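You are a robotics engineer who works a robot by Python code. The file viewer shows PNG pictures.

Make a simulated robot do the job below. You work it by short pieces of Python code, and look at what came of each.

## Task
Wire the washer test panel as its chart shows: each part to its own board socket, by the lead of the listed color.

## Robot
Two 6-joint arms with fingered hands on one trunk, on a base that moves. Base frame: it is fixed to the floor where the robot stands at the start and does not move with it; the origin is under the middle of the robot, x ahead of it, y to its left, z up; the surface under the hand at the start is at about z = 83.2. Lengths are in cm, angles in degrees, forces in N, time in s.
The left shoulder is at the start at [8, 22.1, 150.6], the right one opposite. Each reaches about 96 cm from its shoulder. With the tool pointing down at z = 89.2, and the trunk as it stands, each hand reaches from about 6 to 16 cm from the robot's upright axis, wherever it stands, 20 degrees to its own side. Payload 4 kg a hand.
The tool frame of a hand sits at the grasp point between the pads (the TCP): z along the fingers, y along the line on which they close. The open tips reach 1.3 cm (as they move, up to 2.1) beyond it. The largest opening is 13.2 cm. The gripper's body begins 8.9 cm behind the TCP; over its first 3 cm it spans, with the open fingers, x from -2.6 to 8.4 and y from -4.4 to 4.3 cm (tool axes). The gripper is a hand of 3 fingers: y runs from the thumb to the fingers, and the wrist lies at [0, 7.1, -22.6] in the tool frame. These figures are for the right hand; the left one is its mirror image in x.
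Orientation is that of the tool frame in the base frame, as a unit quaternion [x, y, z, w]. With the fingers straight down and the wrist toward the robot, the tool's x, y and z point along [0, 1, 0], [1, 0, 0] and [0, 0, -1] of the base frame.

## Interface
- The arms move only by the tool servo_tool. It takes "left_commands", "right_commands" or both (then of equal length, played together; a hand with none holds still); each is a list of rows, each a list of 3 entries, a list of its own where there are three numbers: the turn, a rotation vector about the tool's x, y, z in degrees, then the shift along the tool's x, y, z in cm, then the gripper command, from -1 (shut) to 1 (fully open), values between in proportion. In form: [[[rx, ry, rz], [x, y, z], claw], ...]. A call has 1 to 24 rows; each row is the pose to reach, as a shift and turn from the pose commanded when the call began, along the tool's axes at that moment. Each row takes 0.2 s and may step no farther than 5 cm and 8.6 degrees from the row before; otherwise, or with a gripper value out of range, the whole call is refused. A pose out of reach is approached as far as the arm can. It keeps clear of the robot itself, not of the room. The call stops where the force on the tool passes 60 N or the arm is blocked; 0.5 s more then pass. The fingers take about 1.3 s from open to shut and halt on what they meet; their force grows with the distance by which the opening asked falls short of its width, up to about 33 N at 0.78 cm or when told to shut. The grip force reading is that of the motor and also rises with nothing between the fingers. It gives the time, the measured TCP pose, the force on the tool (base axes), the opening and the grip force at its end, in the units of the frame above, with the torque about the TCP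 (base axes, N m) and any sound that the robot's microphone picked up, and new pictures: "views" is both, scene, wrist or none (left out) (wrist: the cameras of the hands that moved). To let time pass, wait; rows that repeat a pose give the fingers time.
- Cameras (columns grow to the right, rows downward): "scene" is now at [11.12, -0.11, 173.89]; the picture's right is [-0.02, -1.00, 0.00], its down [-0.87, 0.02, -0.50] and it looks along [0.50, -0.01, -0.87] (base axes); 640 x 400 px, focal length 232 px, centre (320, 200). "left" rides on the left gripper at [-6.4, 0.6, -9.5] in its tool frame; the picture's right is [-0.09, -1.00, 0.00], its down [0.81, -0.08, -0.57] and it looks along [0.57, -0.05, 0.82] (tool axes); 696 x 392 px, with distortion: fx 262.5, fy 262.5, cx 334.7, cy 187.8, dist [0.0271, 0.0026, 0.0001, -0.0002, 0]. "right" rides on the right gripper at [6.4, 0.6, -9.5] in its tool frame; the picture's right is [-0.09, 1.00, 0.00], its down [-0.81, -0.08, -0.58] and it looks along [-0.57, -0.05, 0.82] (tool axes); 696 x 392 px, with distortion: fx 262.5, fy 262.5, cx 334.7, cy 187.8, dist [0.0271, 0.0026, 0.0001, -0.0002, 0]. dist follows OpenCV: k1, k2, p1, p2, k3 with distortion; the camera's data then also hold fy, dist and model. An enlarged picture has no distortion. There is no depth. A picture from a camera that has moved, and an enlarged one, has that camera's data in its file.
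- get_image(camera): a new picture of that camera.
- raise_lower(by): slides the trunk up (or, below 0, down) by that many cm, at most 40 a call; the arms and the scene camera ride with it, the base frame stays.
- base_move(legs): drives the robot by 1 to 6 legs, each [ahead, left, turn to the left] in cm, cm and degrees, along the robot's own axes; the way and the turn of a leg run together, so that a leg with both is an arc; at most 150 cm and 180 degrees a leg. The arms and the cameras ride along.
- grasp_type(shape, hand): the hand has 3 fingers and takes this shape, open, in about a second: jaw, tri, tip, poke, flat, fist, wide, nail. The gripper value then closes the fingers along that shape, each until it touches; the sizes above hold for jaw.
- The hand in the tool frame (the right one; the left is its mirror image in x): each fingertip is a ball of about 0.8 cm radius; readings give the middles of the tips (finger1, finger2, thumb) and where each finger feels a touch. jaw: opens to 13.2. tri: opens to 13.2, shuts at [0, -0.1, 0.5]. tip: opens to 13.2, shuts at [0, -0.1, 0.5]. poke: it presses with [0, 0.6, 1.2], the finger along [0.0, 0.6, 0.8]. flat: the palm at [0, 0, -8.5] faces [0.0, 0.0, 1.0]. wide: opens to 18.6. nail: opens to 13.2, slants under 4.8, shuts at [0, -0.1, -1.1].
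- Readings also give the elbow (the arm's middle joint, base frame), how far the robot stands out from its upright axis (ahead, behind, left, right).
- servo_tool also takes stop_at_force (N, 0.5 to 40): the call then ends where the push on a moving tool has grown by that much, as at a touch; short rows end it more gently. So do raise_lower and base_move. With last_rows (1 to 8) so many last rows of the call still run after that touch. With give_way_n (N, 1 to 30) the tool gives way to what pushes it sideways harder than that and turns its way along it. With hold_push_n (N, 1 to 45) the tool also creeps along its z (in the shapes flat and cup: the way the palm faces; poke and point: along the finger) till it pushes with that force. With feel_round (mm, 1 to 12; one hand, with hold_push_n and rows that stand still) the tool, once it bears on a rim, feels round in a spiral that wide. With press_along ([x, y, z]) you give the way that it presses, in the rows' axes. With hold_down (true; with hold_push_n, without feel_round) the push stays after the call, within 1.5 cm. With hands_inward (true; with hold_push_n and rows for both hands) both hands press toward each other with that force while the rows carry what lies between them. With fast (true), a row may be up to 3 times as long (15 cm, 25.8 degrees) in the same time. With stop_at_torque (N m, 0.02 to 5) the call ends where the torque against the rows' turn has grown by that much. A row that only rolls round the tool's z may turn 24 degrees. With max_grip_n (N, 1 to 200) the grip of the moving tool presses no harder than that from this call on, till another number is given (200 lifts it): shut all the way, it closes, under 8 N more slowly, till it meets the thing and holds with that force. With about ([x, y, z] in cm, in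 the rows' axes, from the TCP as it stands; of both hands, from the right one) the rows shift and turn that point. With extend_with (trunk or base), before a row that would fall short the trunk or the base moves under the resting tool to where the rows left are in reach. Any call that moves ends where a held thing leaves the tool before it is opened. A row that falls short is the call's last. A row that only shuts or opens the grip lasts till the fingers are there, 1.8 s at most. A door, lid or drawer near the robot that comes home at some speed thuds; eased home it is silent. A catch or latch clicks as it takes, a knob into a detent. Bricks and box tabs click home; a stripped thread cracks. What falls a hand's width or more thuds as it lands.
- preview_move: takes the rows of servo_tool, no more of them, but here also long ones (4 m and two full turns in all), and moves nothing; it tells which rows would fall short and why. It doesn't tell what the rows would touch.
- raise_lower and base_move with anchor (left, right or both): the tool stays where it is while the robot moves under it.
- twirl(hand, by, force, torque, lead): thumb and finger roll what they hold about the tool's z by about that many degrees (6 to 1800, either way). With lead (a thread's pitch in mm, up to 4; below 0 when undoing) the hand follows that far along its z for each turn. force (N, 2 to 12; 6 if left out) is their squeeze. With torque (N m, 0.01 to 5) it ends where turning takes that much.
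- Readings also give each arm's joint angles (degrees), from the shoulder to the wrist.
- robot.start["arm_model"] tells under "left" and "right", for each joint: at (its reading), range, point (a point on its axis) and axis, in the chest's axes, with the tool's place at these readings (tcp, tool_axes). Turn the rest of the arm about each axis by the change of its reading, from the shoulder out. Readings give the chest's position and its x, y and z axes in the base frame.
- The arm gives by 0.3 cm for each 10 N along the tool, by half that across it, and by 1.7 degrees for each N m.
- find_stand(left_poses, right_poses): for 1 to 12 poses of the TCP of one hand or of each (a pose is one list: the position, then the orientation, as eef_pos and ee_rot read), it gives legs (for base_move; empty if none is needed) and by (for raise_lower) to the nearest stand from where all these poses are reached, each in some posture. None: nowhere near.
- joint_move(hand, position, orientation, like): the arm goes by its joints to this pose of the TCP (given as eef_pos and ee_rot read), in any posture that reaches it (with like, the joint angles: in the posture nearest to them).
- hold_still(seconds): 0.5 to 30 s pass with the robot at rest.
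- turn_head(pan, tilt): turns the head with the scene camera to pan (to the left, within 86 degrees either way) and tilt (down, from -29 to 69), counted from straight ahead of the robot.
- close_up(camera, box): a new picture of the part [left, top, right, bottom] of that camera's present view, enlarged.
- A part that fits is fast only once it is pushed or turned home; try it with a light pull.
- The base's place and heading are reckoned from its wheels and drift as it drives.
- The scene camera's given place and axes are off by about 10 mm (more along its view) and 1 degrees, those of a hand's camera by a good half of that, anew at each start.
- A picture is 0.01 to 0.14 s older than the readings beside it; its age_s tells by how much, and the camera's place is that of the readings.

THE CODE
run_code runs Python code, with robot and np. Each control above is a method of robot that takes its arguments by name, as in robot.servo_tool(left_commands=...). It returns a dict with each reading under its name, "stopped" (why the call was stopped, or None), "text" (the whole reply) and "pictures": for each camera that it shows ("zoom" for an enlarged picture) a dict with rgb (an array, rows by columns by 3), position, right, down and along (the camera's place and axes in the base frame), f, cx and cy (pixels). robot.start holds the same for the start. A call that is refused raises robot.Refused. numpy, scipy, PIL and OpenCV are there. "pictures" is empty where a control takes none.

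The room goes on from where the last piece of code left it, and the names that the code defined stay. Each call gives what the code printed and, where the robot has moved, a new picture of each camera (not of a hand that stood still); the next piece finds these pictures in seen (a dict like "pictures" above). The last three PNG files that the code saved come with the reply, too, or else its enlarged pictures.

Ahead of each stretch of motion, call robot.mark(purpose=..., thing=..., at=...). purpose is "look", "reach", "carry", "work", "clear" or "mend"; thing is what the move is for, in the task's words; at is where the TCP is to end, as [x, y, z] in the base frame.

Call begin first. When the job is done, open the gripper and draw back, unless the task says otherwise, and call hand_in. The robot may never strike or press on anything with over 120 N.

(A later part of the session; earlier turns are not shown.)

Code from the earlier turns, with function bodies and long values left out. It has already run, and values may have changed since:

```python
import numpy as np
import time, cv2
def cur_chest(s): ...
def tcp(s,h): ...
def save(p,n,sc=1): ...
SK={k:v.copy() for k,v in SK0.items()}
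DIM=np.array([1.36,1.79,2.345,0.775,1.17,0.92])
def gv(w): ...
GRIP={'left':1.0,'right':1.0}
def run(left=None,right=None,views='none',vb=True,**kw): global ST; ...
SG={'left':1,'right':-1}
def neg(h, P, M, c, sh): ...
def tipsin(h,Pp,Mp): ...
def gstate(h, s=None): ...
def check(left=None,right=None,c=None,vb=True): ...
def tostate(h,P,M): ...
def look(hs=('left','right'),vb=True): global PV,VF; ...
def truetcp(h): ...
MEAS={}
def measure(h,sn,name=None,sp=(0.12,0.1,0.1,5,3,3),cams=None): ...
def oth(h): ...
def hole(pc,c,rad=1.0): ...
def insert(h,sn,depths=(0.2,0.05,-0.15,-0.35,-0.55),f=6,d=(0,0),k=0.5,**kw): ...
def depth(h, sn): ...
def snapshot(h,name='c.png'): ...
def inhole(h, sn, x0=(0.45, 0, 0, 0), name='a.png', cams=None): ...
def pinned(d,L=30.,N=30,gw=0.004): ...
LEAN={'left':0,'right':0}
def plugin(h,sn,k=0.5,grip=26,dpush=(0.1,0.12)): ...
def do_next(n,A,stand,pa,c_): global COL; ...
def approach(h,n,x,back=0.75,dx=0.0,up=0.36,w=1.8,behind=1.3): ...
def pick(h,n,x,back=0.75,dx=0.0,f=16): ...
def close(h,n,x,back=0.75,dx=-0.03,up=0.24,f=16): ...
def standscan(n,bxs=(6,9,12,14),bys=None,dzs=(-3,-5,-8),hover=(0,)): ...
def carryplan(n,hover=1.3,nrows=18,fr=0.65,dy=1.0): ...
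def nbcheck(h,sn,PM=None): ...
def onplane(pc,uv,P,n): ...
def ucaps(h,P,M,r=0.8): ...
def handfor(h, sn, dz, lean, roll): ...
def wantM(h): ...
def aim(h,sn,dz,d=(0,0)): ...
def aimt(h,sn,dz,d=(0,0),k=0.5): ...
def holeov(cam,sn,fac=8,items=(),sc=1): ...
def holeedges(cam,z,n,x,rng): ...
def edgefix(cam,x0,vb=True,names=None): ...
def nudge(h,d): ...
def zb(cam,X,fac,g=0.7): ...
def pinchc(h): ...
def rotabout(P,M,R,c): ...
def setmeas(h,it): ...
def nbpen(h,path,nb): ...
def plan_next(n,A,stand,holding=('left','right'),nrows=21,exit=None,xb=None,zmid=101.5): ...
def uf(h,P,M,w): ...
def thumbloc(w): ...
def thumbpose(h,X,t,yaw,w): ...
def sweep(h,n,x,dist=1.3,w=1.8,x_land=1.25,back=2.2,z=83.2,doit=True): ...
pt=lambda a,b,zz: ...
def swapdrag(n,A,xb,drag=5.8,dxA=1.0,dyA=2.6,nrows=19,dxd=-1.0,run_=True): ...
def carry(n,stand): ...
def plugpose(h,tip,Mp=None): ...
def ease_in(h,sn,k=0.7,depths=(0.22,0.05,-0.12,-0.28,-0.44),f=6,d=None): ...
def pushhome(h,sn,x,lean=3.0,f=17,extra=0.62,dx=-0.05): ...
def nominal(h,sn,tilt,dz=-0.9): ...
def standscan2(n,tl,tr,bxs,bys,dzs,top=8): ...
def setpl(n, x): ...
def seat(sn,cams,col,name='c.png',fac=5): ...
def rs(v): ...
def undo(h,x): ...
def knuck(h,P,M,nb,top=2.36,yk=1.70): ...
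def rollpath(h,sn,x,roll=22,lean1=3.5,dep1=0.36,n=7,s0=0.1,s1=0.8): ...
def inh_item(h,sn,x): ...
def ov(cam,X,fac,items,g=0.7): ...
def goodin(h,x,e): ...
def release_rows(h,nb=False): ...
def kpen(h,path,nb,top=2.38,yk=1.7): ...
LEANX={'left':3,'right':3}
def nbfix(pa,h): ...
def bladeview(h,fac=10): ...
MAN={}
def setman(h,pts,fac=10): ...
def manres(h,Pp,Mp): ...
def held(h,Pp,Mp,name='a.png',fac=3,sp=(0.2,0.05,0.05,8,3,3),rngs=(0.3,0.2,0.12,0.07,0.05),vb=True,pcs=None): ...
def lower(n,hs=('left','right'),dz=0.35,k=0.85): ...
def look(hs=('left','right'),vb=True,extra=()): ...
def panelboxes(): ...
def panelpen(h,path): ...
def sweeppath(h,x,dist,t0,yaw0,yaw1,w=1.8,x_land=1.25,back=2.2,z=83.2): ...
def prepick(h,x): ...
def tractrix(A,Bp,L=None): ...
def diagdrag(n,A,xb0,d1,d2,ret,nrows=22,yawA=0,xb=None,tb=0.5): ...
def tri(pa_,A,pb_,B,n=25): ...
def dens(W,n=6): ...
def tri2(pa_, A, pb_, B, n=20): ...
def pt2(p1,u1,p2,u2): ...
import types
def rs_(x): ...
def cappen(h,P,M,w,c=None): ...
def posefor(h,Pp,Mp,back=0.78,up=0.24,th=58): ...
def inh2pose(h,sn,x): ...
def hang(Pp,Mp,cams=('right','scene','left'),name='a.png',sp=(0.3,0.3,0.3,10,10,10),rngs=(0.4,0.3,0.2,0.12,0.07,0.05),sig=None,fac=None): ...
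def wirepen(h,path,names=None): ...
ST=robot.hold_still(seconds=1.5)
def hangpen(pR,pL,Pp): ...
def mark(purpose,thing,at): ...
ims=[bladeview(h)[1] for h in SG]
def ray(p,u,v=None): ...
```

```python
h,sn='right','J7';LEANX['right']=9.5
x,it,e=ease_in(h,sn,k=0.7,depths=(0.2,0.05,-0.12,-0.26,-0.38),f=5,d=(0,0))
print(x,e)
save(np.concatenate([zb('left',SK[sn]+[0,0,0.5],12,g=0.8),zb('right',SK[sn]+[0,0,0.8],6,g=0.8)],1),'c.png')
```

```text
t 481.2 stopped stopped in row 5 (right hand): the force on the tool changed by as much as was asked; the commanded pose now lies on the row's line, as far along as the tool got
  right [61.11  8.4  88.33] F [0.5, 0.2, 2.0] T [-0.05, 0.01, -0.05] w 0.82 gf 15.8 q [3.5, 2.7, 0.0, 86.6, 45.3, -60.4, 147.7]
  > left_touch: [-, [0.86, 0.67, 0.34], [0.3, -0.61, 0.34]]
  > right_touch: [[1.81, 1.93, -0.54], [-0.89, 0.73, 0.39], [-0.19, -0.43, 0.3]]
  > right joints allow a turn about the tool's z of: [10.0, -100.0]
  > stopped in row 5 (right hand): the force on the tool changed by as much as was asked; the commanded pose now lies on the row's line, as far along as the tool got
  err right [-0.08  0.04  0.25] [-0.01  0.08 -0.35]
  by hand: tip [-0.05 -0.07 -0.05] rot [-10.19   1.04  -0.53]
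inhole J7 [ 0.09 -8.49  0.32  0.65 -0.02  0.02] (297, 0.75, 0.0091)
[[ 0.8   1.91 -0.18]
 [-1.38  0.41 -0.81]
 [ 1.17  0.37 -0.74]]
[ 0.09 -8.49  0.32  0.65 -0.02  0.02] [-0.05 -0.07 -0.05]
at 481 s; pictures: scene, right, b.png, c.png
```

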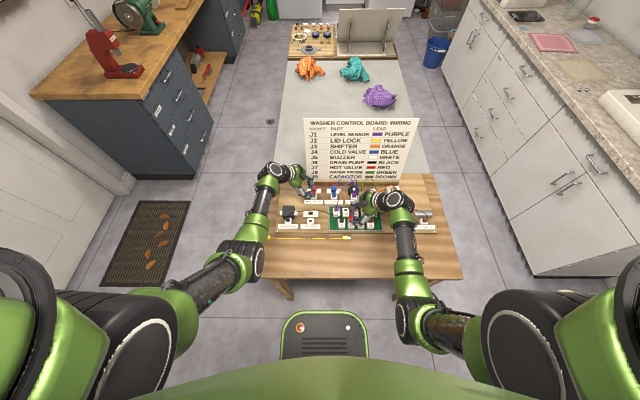

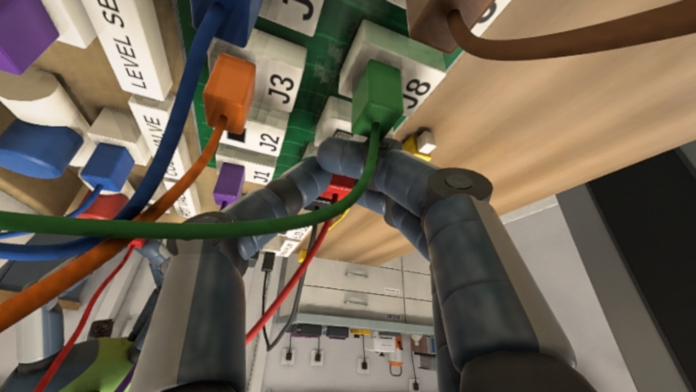

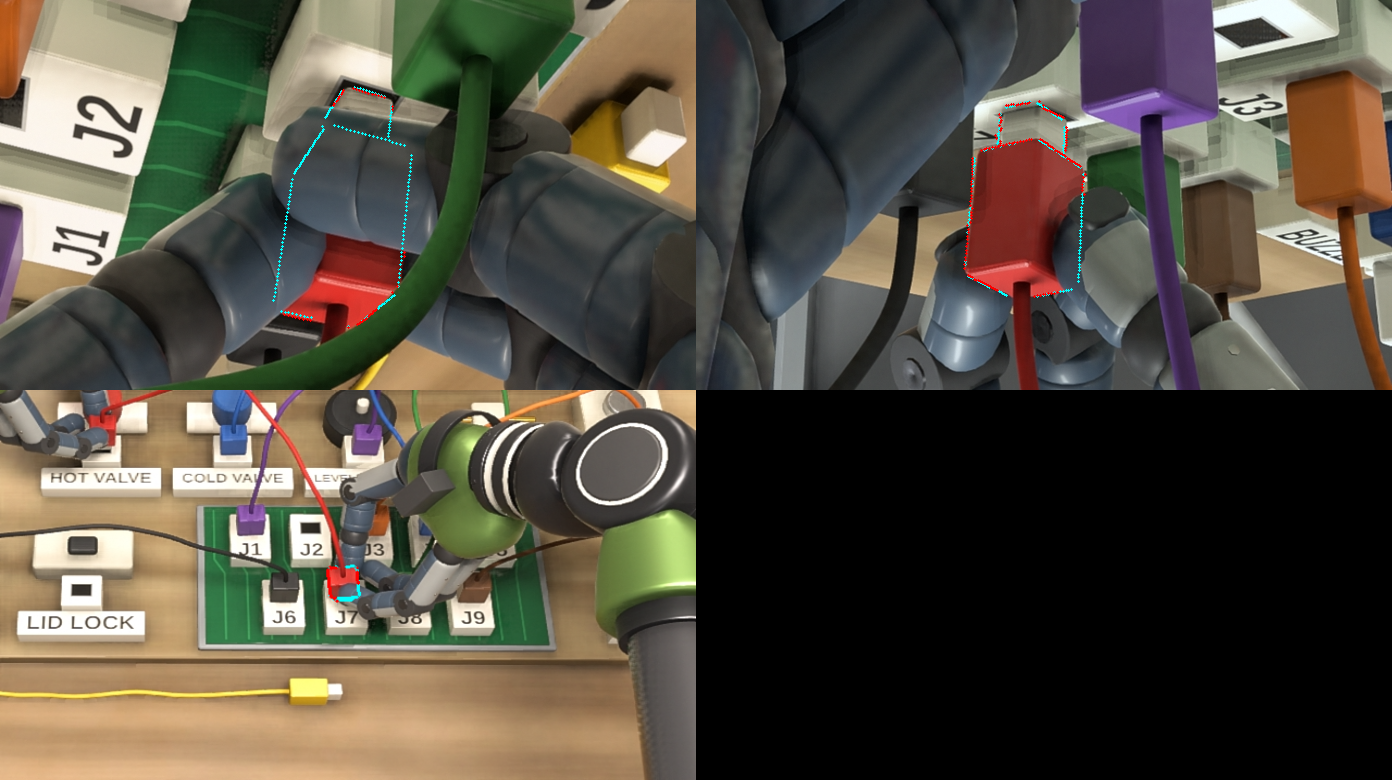

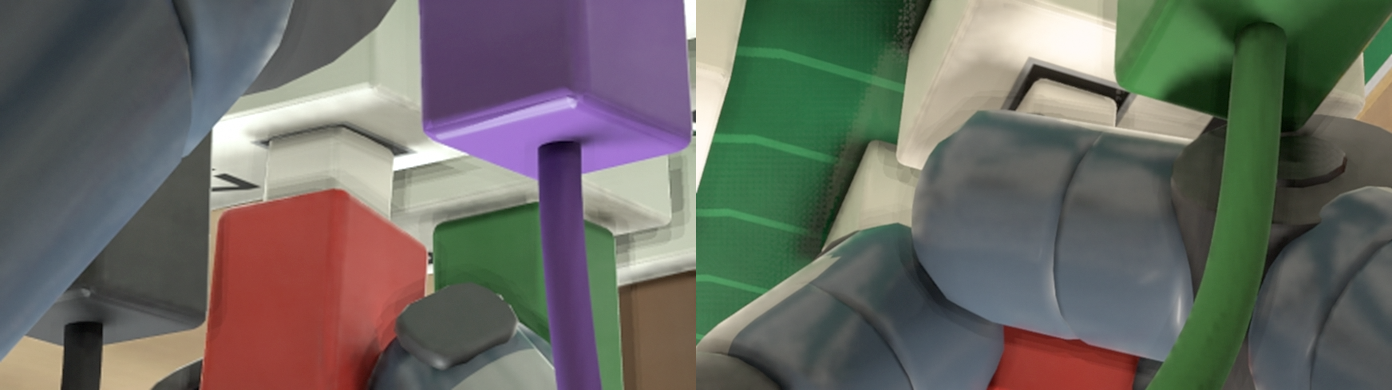

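```python
setmeas(h,it)
Pt,Mt=truetcp(h);print('now',knuck(h,Pt,Mt,'J8',2.38),gstate(h))
for dep,le,ro in((0.09,8.5,0),(0.2,10,0),(0.2,12,0),(0.24,11,2),(0.24,10,4),(0.26,9,8),(0.3,7,14),(0.38,4,22),(0.45,2,28),(0.45,2,32),(0.9,1,32),(0.9,1,35)):
    PM=handfor(h,sn,-dep,le,ro);print(dep,le,ro,knuck(h,*PM,'J8',2.38),tostate(h,*PM),round(neg(h,*PM,cur_chest(ST),1)[0],1))
```

```text
now 0.07 [ 60.85   9.14  88.33 -25.31   0.4    1.54]
0.09 8.5 0 0.08 [ 60.88   9.24  88.31 -25.29  -0.26   1.22] 23.8
0.2 10 0 0.13 [ 60.88   9.32  88.2  -23.79  -0.3    1.22] 22.8
0.2 12 0 0.2 [ 60.88   9.42  88.19 -21.79  -0.34   1.21] 21.3
0.24 11 2 0.15 [ 60.88   9.37  88.15 -20.79  -0.36   1.2 ] 20.7
0.24 10 4 0.1 [ 60.88   9.32  88.16 -19.79  -0.38   1.19] 20.0
0.26 9 8 0.07 [ 60.88   9.27  88.14 -16.79  -0.44   1.17] 18.0
0.3 7 14 0.16 [ 60.88   9.16  88.1  -12.79  -0.52   1.14] 15.4
0.38 4 22 0.34 [60.88  9.01 88.02 -7.79 -0.62  1.09] 12.3
0.45 2 28 0.48 [60.88  8.91 87.95 -3.78 -0.69  1.04] 9.9
0.45 2 32 0.7 [60.88  8.91 87.95  0.22 -0.77  0.99] 7.4
0.9 1 32 0.19 [60.88  8.86 87.49 -0.78 -0.75  1.  ] 8.3
0.9 1 35 0.35 [60.88  8.86 87.49  2.22 -0.8   0.96] 6.4
at 481 s; pictures: none, as the robot has not moved
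```

```python
def rollkeys(h,sn,keys):
    Pt,Mt=truetcp(h);P0,M0=tcp(ST,h);path=[]
    for dep,le,ro in keys:
        P,M=handfor(h,sn,-dep,le,ro);path.append((P+P0-Pt,M@Mt.T@M0,GRIP[h]))
    return path
path=rollkeys(h,sn,[(0.12,11.5,0),(0.24,13,0),(0.31,12.5,3.5),(0.34,11,8.5),(0.36,8.5,15),(0.4,5.5,22),(0.43,3,28),(0.45,1.5,32)])
print(kpen(h,path,'J8'));c_=check(right=path);print(c_,wirepen(h,path[-1:]))
if c_[0]>2 and c_[1]>2 and c_[2]:
    mark('work','red lead',path[-1][0]);r=run(right=path,stop_at_force=10)
    look(vb=True);x,it=inhole(h,sn,(0.3,-3,0,0),name='b.png');print(tipsin(h,*it[:2]))
    save(np.concatenate([zb('left',SK[sn]+[0,0,0.9],10,g=0.8),zb('right',SK[sn]+[0,0,0.8],5,g=0.8)],1),'c.png')
```

```text
[0.18, 0.23, 0.2, 0.17, 0.26, 0.41, 0.56, 0.67]
margins {'left': (15.5, 0, [-4.0, 25.0, 0.0, 56.0, 51.0, -49.0, 144.0]), 'right': (8.0, 7, [-10.0, 4.0, 0.0, 91.0, 11.0, -60.0, 164.0])} 
 arms (14.2, 'l1', 't3', 7) low {'left': (86.9, 'u1', 0), 'right': (86.5, 'u1', 1)} step [0.1 4. ]
(8.0, 14.2, np.True_) [(0.5, 'cam', 'green')]
t 483.5 stopped None
  right [61.12  8.41 88.3 ] F [-0.1, 3.2, 1.5] T [0.11, 0.0, 0.02] w 0.79 gf 15.7 q [-9.9, 2.8, 0.0, 92.0, 11.6, -60.1, 164.0]
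  > left_touch: [-, [0.86, 0.7, 0.44], [0.37, -0.66, 0.45]]
  > right_touch: [-, [-0.96, 0.69, 0.34], [-0.32, -0.51, 0.32]]
  > right joints allow a turn about the tool's z of: [0.0, -110.0]
  err right [-0.01  0.2  -0.06] [ 0.23 -0.09  0.14]
left edgefix [-0.    0.02  0.01  0.16 -0.08 -0.13] {'LID': 36, 'HOT': 12} med 0.007
right edgefix [-0.08 -0.05 -0.03 -0.11  0.18 -0.01] {'J2': 36} med 0.006
inhole J7 [ 0.29 -6.75 -1.04  3.5   0.03 -0.01] (271, 0.49, 0.021)
[[ 0.57  2.35 -0.64]
 [-1.33  0.41 -0.78]
 [ 1.08  0.66 -0.53]]
at 483 s; pictures: scene, right, b.png, c.png
```

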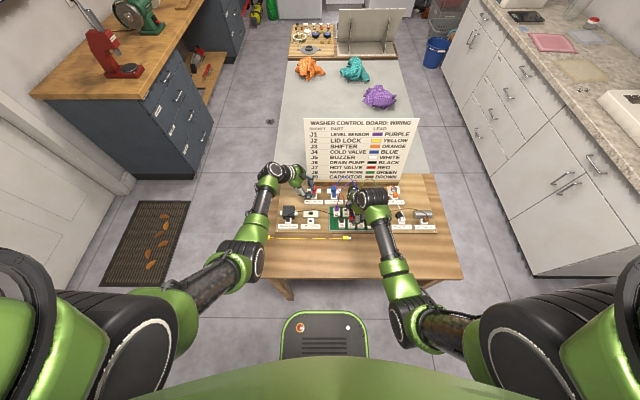

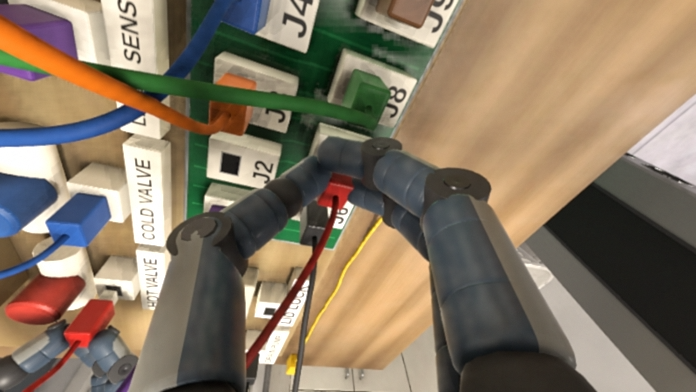

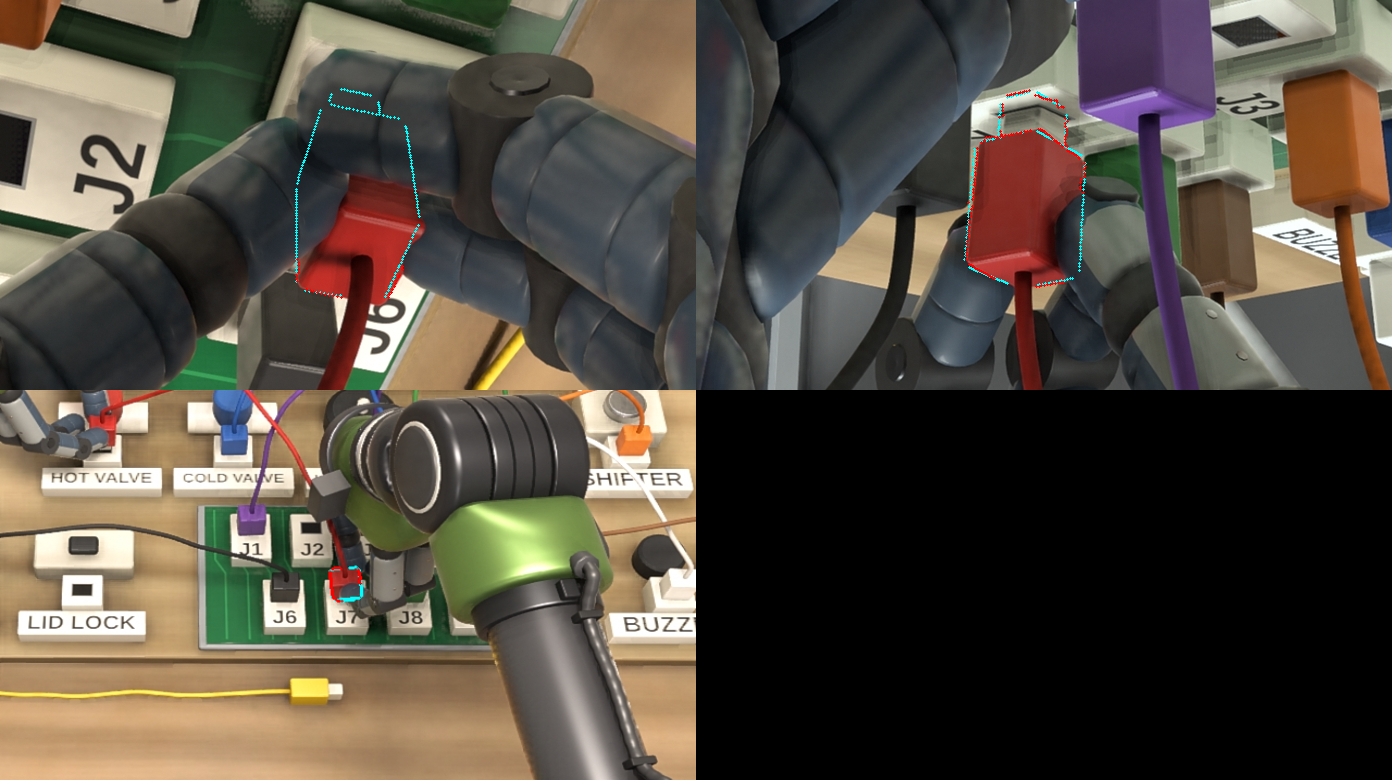

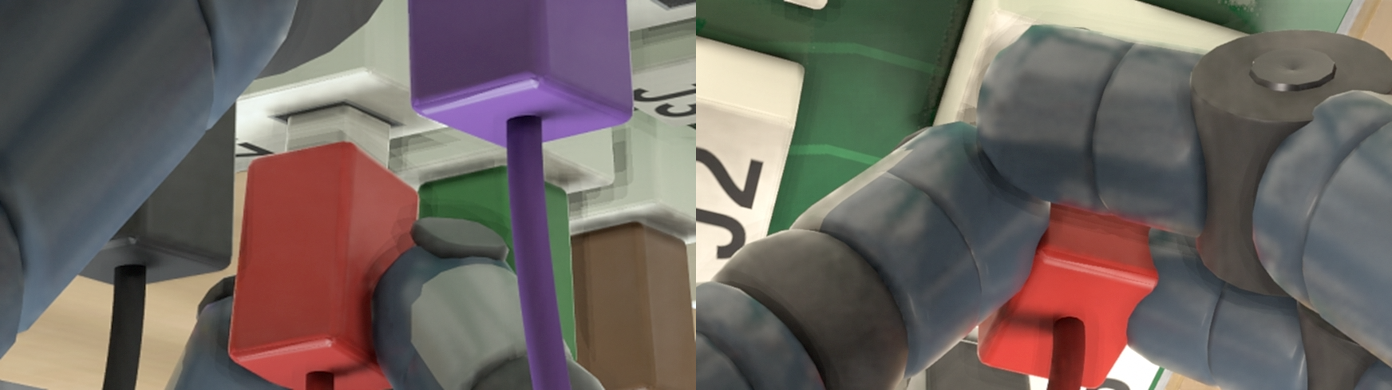

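```python
P,M=tcp(ST,h);path=[(P+d,M,GRIP[h]) for d in([0,-0.08,-0.03],[0.01,-0.15,-0.1],[0.01,-0.15,-0.2])]
mark('work','red lead',path[-1][0]);r=run(right=path,stop_at_force=12,max_grip_n=24)
look(vb=False);x,it=inhole(h,sn,(0.35,-3,0,0),name='b.png');print(tipsin(h,*it[:2]))
save(np.concatenate([zb('left',SK[sn]+[0,0,0.9],10,g=0.8),zb('right',SK[sn]+[0,0,1.5],5,g=0.8)],1),'c.png')
```

```text
t 484.4 stopped None
  right [61.18  8.37 88.32] F [-1.1, 3.3, 5.6] T [0.14, 0.02, 0.04] w 0.73 gf 24.4 q [-9.8, 3.0, 0.0, 91.7, 11.8, -60.0, 163.8]
  > left_touch: [-, [0.97, 0.68, 0.38], [0.29, -0.57, 0.4]]
  > right_touch: [-, [-0.95, 0.73, 0.28], [-0.17, -0.49, 0.25]]
  > right joints allow a turn about the tool's z of: [0.0, -110.0]
  err right [0.12 0.31 0.15] [ 0.09 -0.03 -0.07]
inhole J7 [ 0.28 -6.25 -1.25  1.22  0.04 -0.04] (273, 0.5, 0.0197)
[[ 0.99  2.05 -0.7 ]
 [-1.25  0.37 -0.67]
 [ 1.09  0.65 -0.45]]
at 484 s; pictures: scene, b.png, c.png
```

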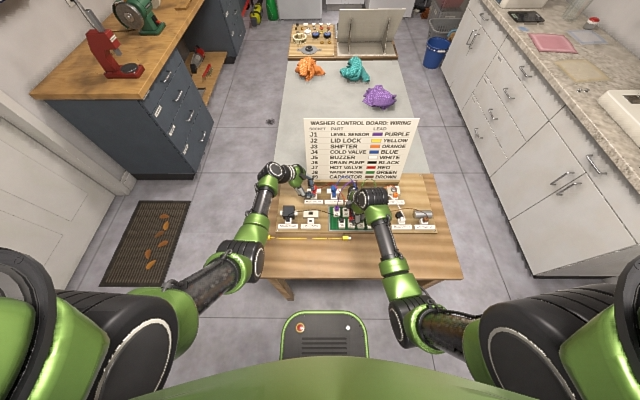

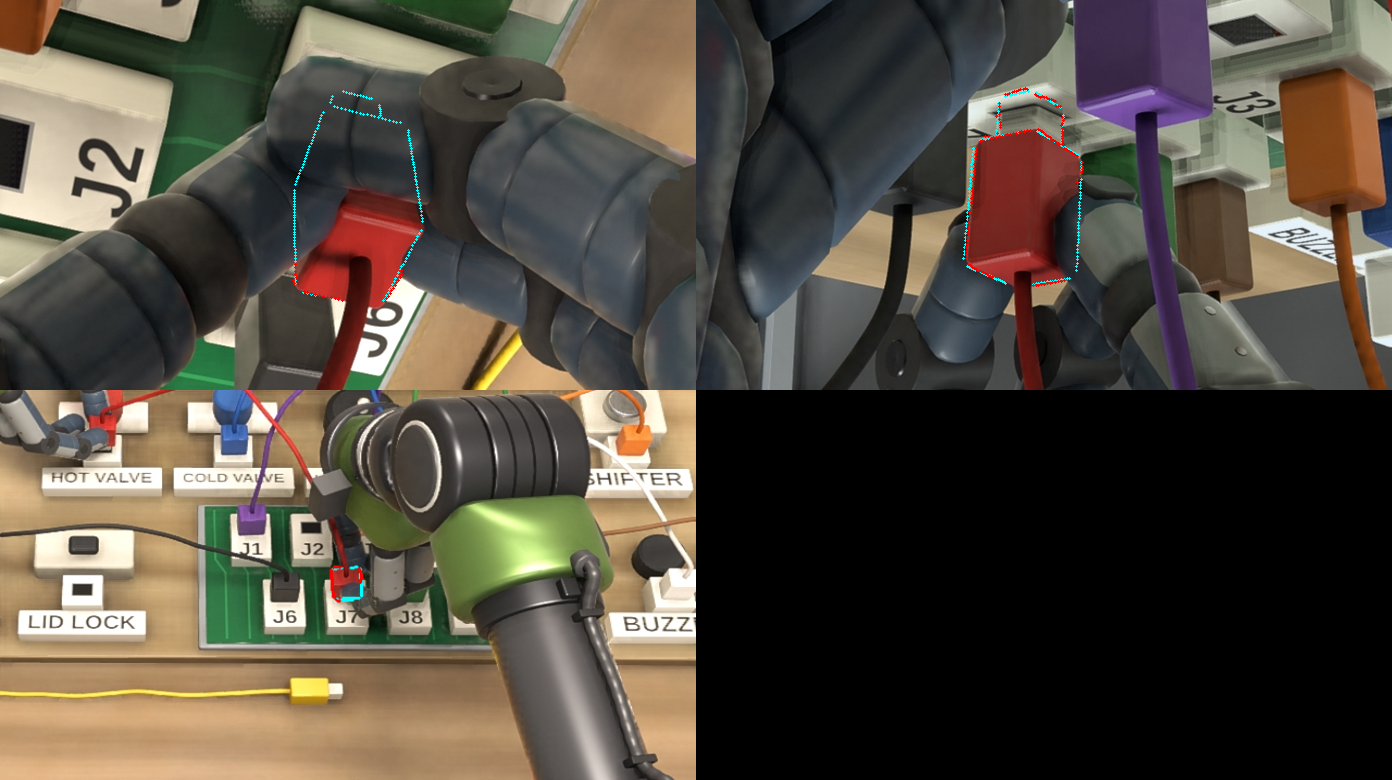

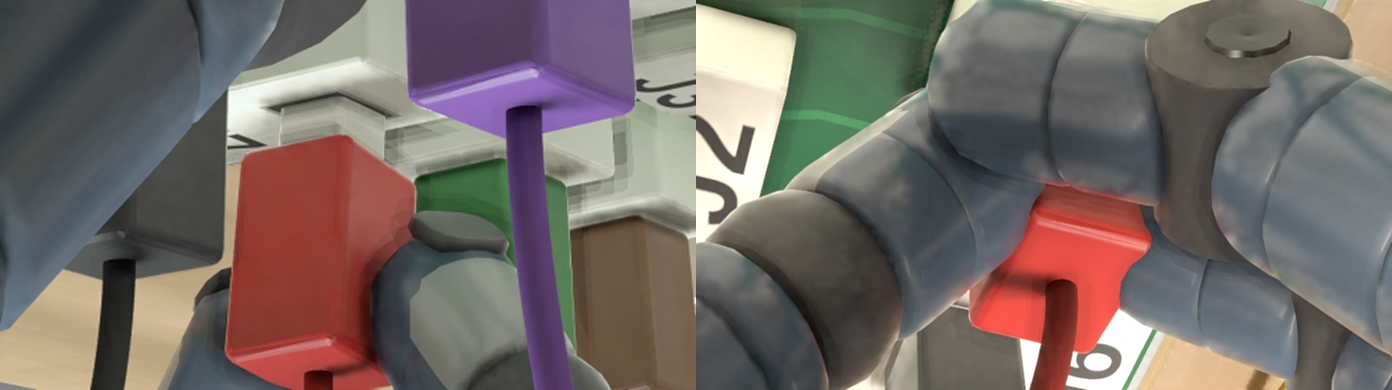

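```python
P,M=tcp(ST,h);path=[(P+[-0.02,dy,-dz],M,GRIP[h]) for dy,dz in((0.09,0.08),(0.1,0.26),(0.09,0.45),(0.06,0.63),(0.02,0.8),(-0.02,0.95),(-0.04,1.05))]
print(kpen(h,path,'J8'))
mark('work','red lead',path[-1][0]);r=run(right=path,stop_at_force=25,max_grip_n=28)
look(vb=False);x,it=inhole(h,sn,(0.9 if 'snap' in r['text'] else 0.5,-2,0,0),name='b.png');print(tipsin(h,*it[:2]))
save(np.concatenate([zb('left',SK[sn]+[0,0,0.9],10,g=0.8),zb('right',SK[sn]+[0,0,1.5],3,g=0.8)],1),'c.png')
```

```text
[0.63, 0.45, 0.27, 0.08, -0.09, -0.19, -0.21]
t 486.2 stopped None
  right [61.22  8.34 87.45] F [-1.3, 1.3, 13.0] T [0.18, 0.09, 0.03] w 0.81 gf 28.0 q [-9.6, 3.1, 0.0, 90.3, 12.2, -58.7, 163.2]
  > left_touch: [-, [0.88, 0.7, 0.41], [0.24, -0.62, 0.41]]
  > right_touch: [-, [-1.04, 0.79, 0.3], [-0.15, -0.48, 0.21]]
  > right joints allow a turn about the tool's z of: [0.0, -110.0]
  > heard: snap
  err right [0.12 0.13 0.24] [ 0.   -0.13 -0.07]
inhole J7 [ 0.88 -4.77 -1.56 -1.89  0.04 -0.05] (237, 0.72, 0.0095)
[[ 1.34  1.76 -0.69]
 [-1.14  0.28 -0.68]
 [ 1.24  0.42 -0.53]]
at 486 s; pictures: scene, right, b.png, c.png
```

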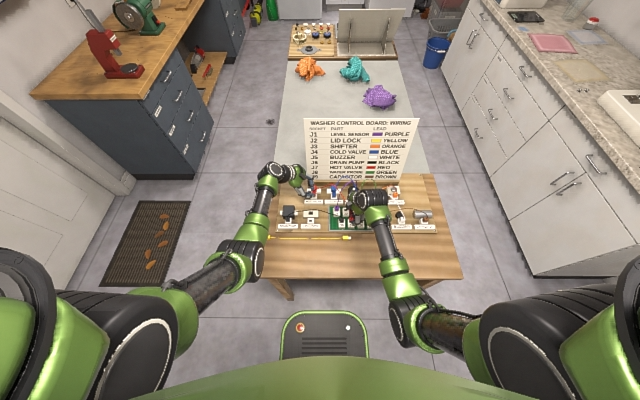

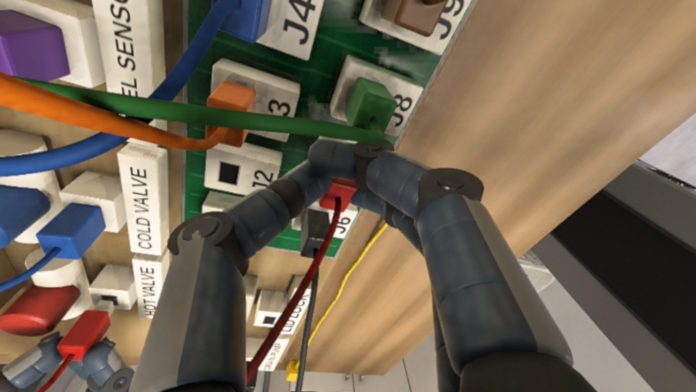

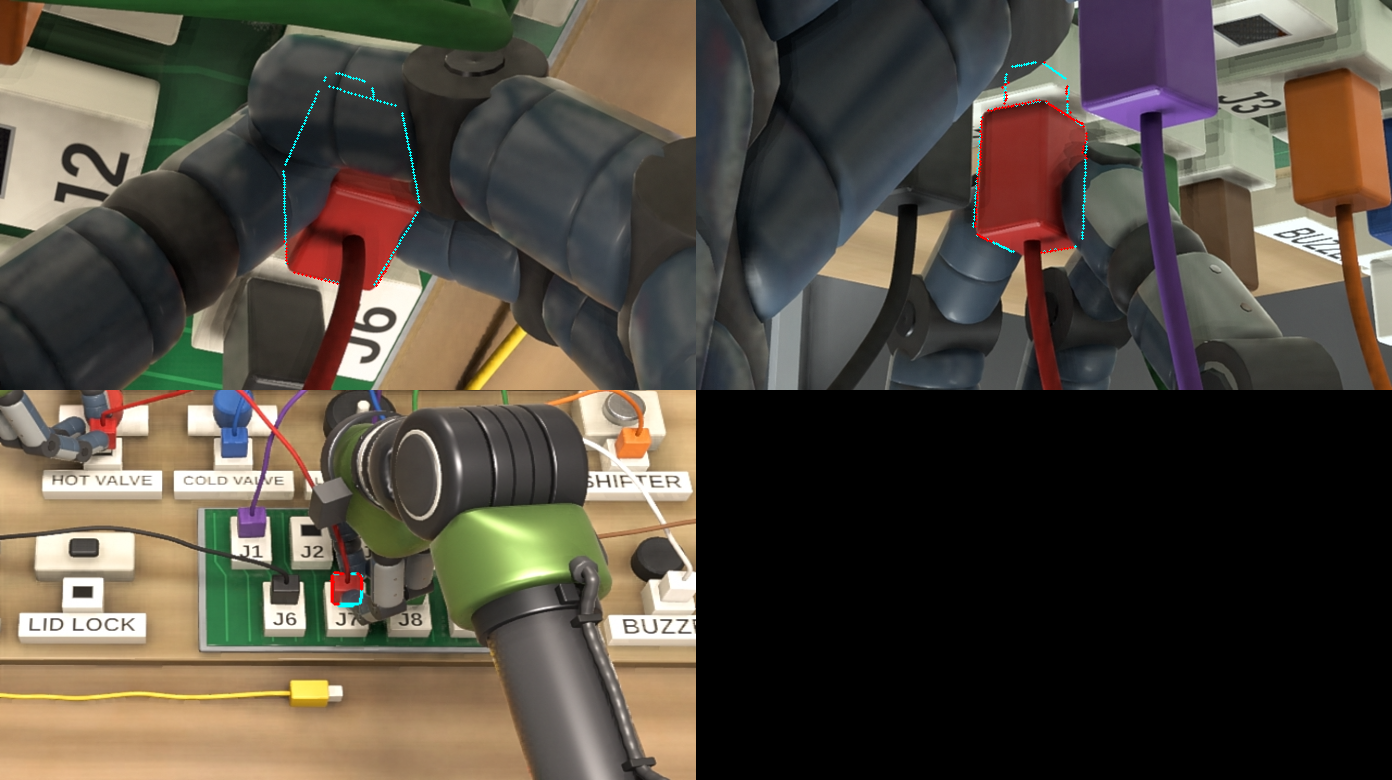

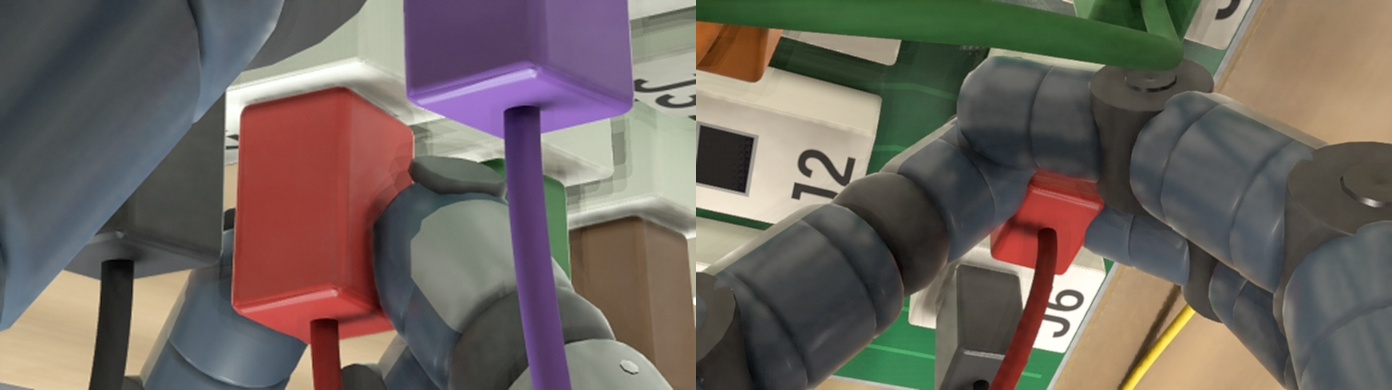

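```python
MAN.pop('right');h,sn='left','HOT'
look();measure(h,sn,sp=(0.08,0.08,0.08,2.5,1.5,1.5))
save(np.concatenate([holeov('left',sn,8,[(*MEAS[h],DIM)]),holeov('right',sn,10,[(*MEAS[h],DIM)])],1),'c.png')
for dz in(0,-0.3,-0.9): print(dz,cappen(h,*handfor(h,sn,dz,1.5,0),0.75),cappen(h,*handfor(h,sn,dz,1.5,0),1.3))
```

```text
left edgefix [-0.03  0.06  0.01  0.17 -0.   -0.03] {'LID': 36, 'HOT': 15} med 0.006
right edgefix [-0.03 -0.01 -0.01 -0.02  0.03 -0.04] {'J2': 36} med 0.007
held left [-0.02  0.03  0.02 -0.01  0.14  0.  ] (287, 0.61, 0.0164) man [ 0.  0.  0.  0. -0. -0.]
   left HOT tip err [-0.04 -0.01  0.39] rot [ 2.43  1.12 -0.88] pts [56, 144, 87]
0 -0.44 -0.36
-0.3 -0.21 -0.09
-0.9 0.15 0.33
at 486 s; pictures: a.png, c.png
```

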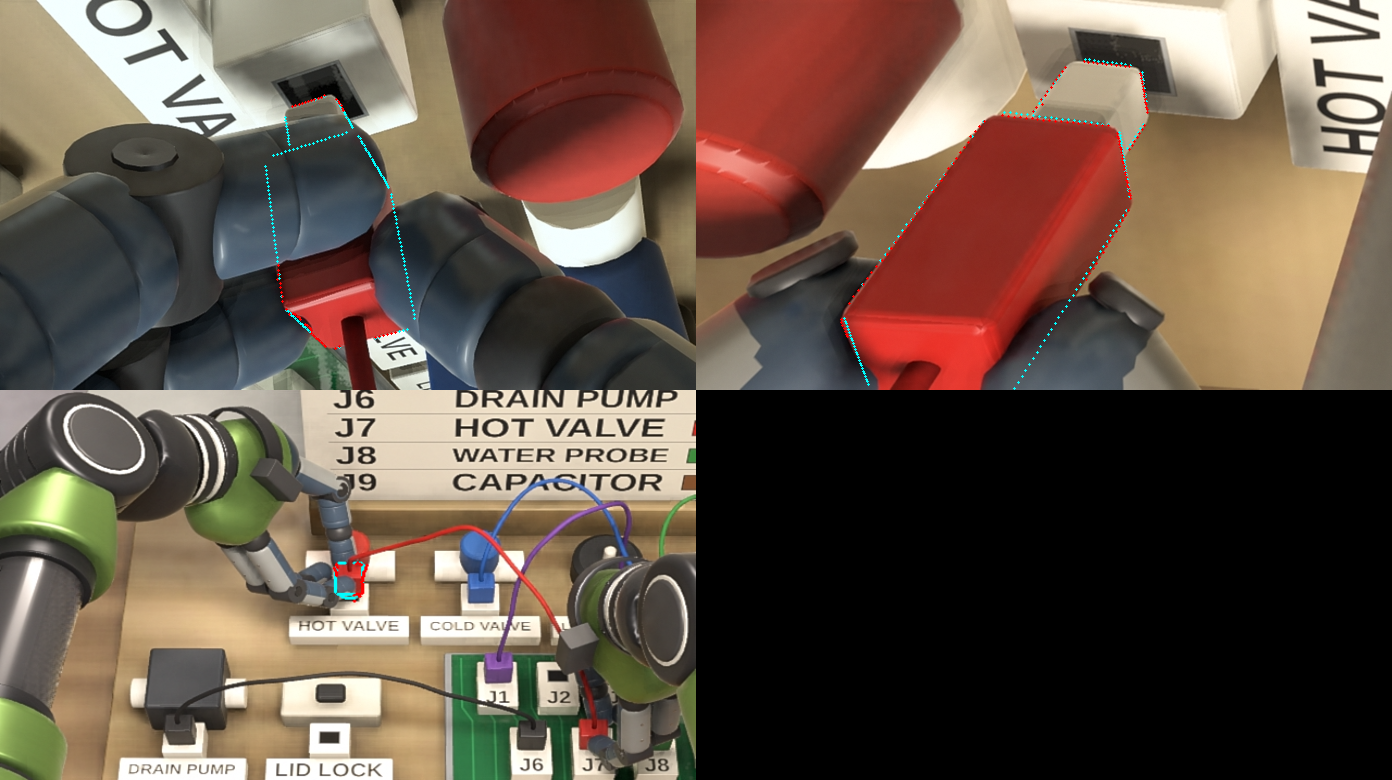

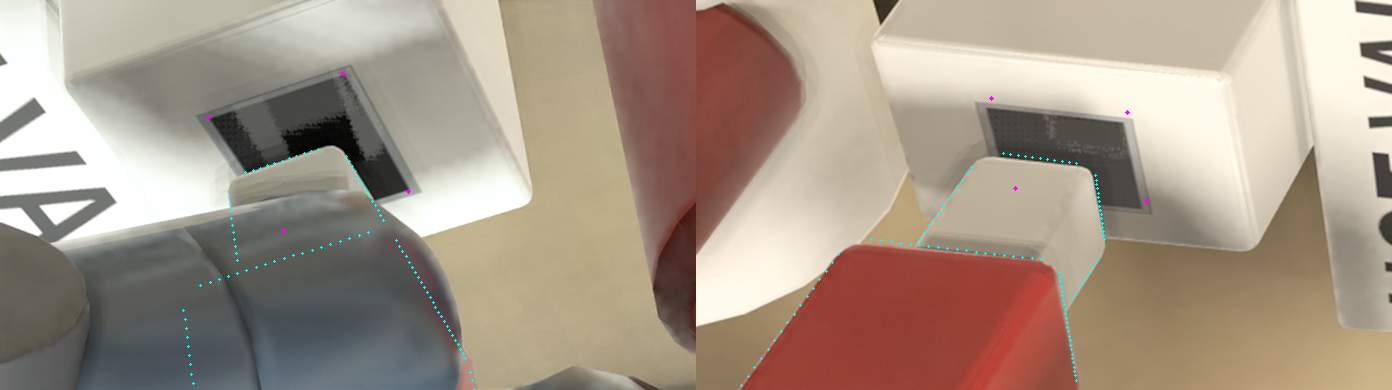

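```python
LEAN['left']=-1.0
x,it,e=ease_in(h,sn,k=0.8,depths=(0.2,0.05,-0.12,-0.28,-0.46),d=(0,0.02));LEAN['left']=0
print(x,e,goodin(h,x,e))
if goodin(h,x,e): ok,x,it=pushhome(h,sn,x,f=25,extra=0.6);print(ok,x)
save(np.concatenate([zb('right',SK[sn]+[0,0,1.0],6,g=0.8),zb('left',SK[sn]+[0,0,1],4,g=0.8)],1),'c.png')
```

```text
t 487.9 stopped None
  left [73.39 25.96 88.3 ] F [-0.1, -0.8, 3.5] T [-0.04, 0.03, -0.02] w 0.82 gf 21.9 q [-3.8, 22.8, 0.0, 57.7, 51.6, -47.1, 142.2]
  > left_touch: [-, [0.89, 0.71, 0.42], [0.21, -0.52, 0.21]]
  > right_touch: [-, [-1.02, 0.8, 0.35], [-0.08, -0.49, 0.21]]
  > left joints allow a turn about the tool's z of: [50.0, -10.0]
  err left [0.11 0.06 0.18] [-0.    0.   -0.03]
  by hand: tip [ 0.04  0.07 -0.26] rot [ 2.82 -0.61 -0.21]
inhole HOT [ 0.17  1.37 -1.46  2.7  -0.    0.01] (268, 0.71, 0.0084)
[[ 1.01 -1.81 -0.28]
 [-1.22 -0.33 -0.79]
 [ 1.35 -0.36 -0.77]]
[ 0.17  1.37 -1.46  2.7  -0.    0.01] [ 0.04  0.07 -0.26] True
  push d [-0.01 -0.03] 1.27
t 489.7 stopped None
  left [73.38 25.93 87.65] F [-3.0, 1.9, 17.3] T [-0.14, 0.07, -0.13] w 0.8 gf 28.0 q [-3.7, 23.7, 0.0, 54.8, 53.6, -46.0, 139.7]
  > left_touch: [-, [0.91, 0.85, 0.39], [0.05, -0.6, 0.22]]
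  > right_touch: [-, [-0.96, 0.68, 0.33], [-0.07, -0.54, 0.21]]
  > left joints allow a turn about the tool's z of: [50.0, -20.0]
  err left [-0.08 -0.02  0.59] [-0.2  -0.22  0.  ]
inhole HOT [ 0.67 -0.15 -1.24  1.93 -0.    0.  ] (245, 0.72, 0.0114)
[[ 1.14 -1.68 -0.3 ]
 [-1.28 -0.23 -0.62]
 [ 1.1  -0.45 -0.67]]
False [ 0.67 -0.15 -1.24  1.93 -0.    0.  ]
at 490 s; pictures: scene, left, a.png, c.png
```

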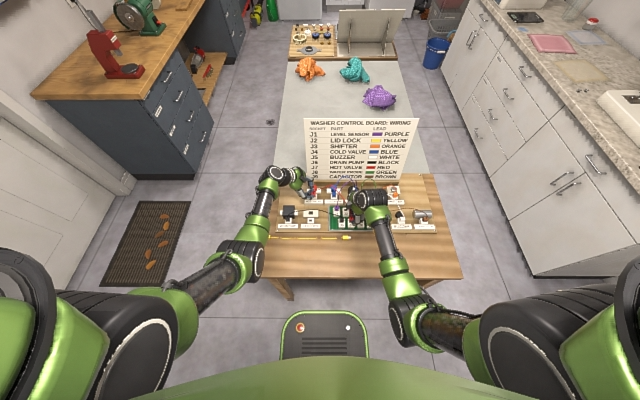

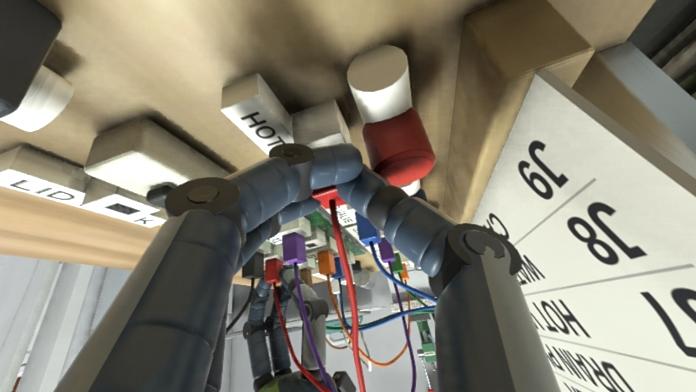

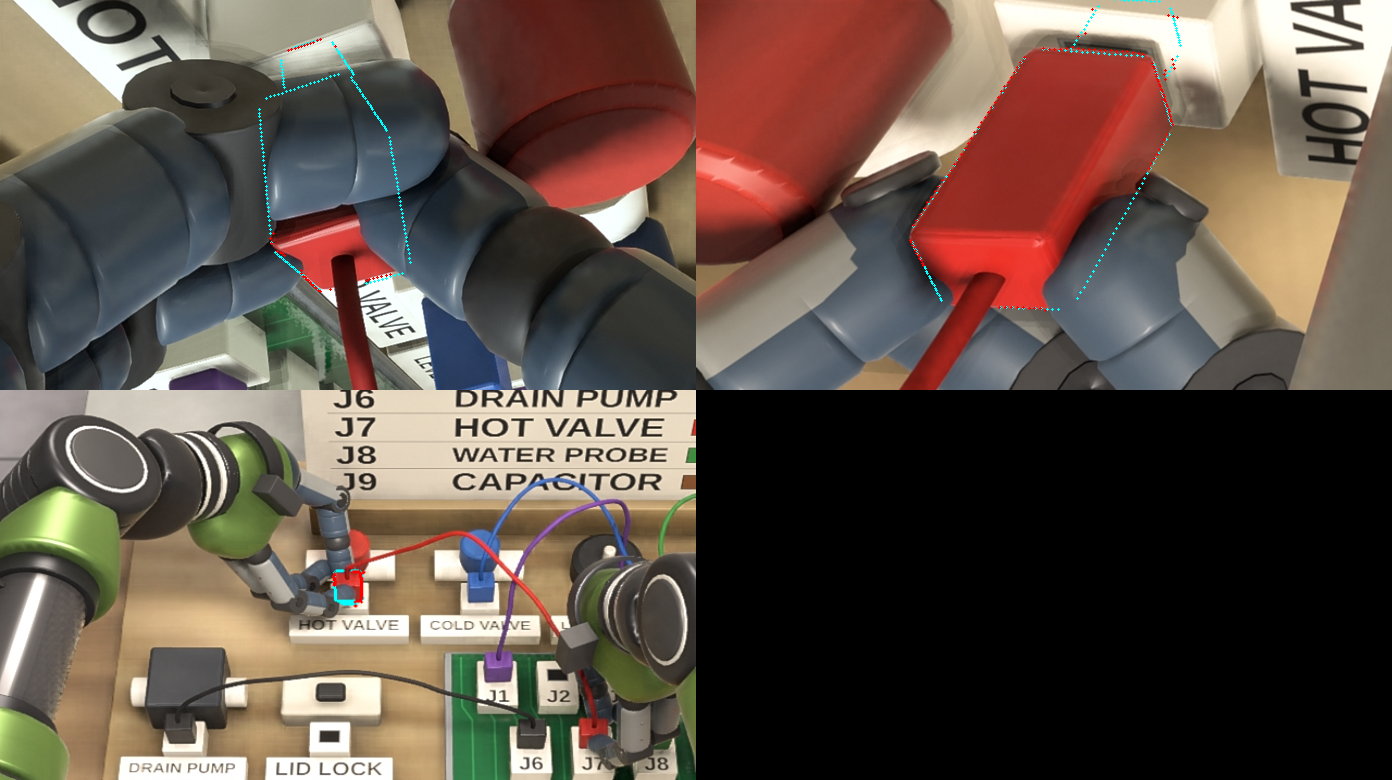

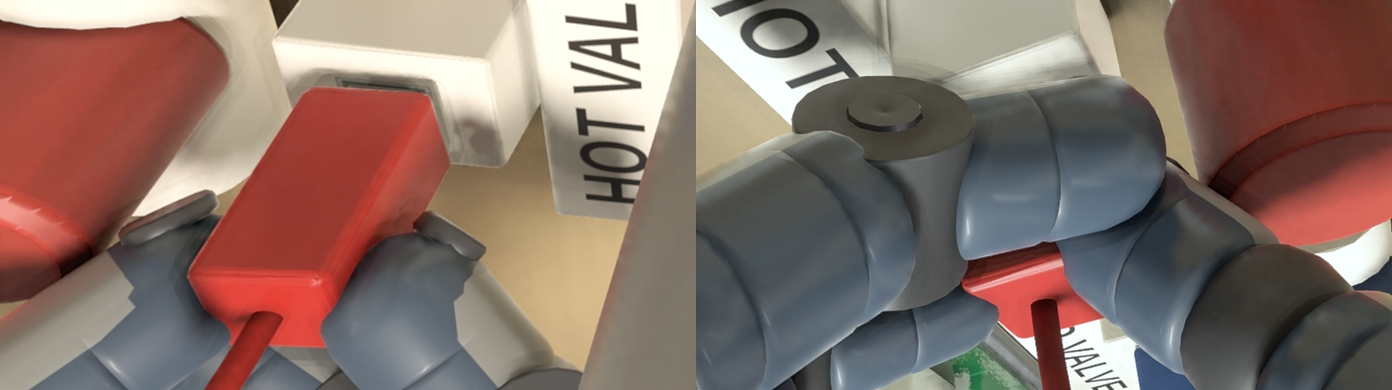

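```python
P,M=tcp(ST,h)
path=[(P+[-0.08,0,0.55],M,-1),(P+[-0.12,0,0.75],M,gv(1.2)),(P+[-0.14,0,0.9],M,gv(1.2)),(P+[-0.1,0,0.9],M,-1),(P+[-0.1,0,0.9],M,-1)]
mark('work','red lead',P+[0,0,0.25]);r=run(left=path,max_grip_n=28)
look(vb=False);x,it=inhole(h,sn,(0.65,0,0,0),name='a.png');print(tipsin(h,*it[:2]))
save(np.concatenate([zb('right',SK[sn]+[0,0,1.4],6,g=0.8),zb('left',SK[sn]+[0,0,1.5],4,g=0.8)],1),'c.png')
```

```text
t 491.8 stopped None
  left [73.32 25.75 87.68] F [1.4, -0.1, -0.4] T [0.02, -0.02, -0.03] w 0.79 gf 25.4 q [-3.9, 22.9, 0.0, 56.7, 52.1, -46.5, 141.3]
  > left_touch: [-, [0.85, 0.84, 0.29], [0.01, -0.33, 0.23]]
  > right_touch: [-, [-1.0, 0.87, 0.32], [-0.09, -0.52, 0.22]]
  > left joints allow a turn about the tool's z of: [50.0, -10.0]
  > heard: snap
  err left [-0.02 -0.21 -0.88] [ 0.4   0.13 -0.03]
inhole HOT [ 0.74  2.46 -5.55  1.46 -0.03  0.02] (229, 0.82, 0.0095)
[[ 1.17 -1.57 -0.21]
 [-1.34 -0.25 -0.86]
 [ 1.13 -0.4  -0.75]]
at 492 s; pictures: scene, a.png, c.png
```

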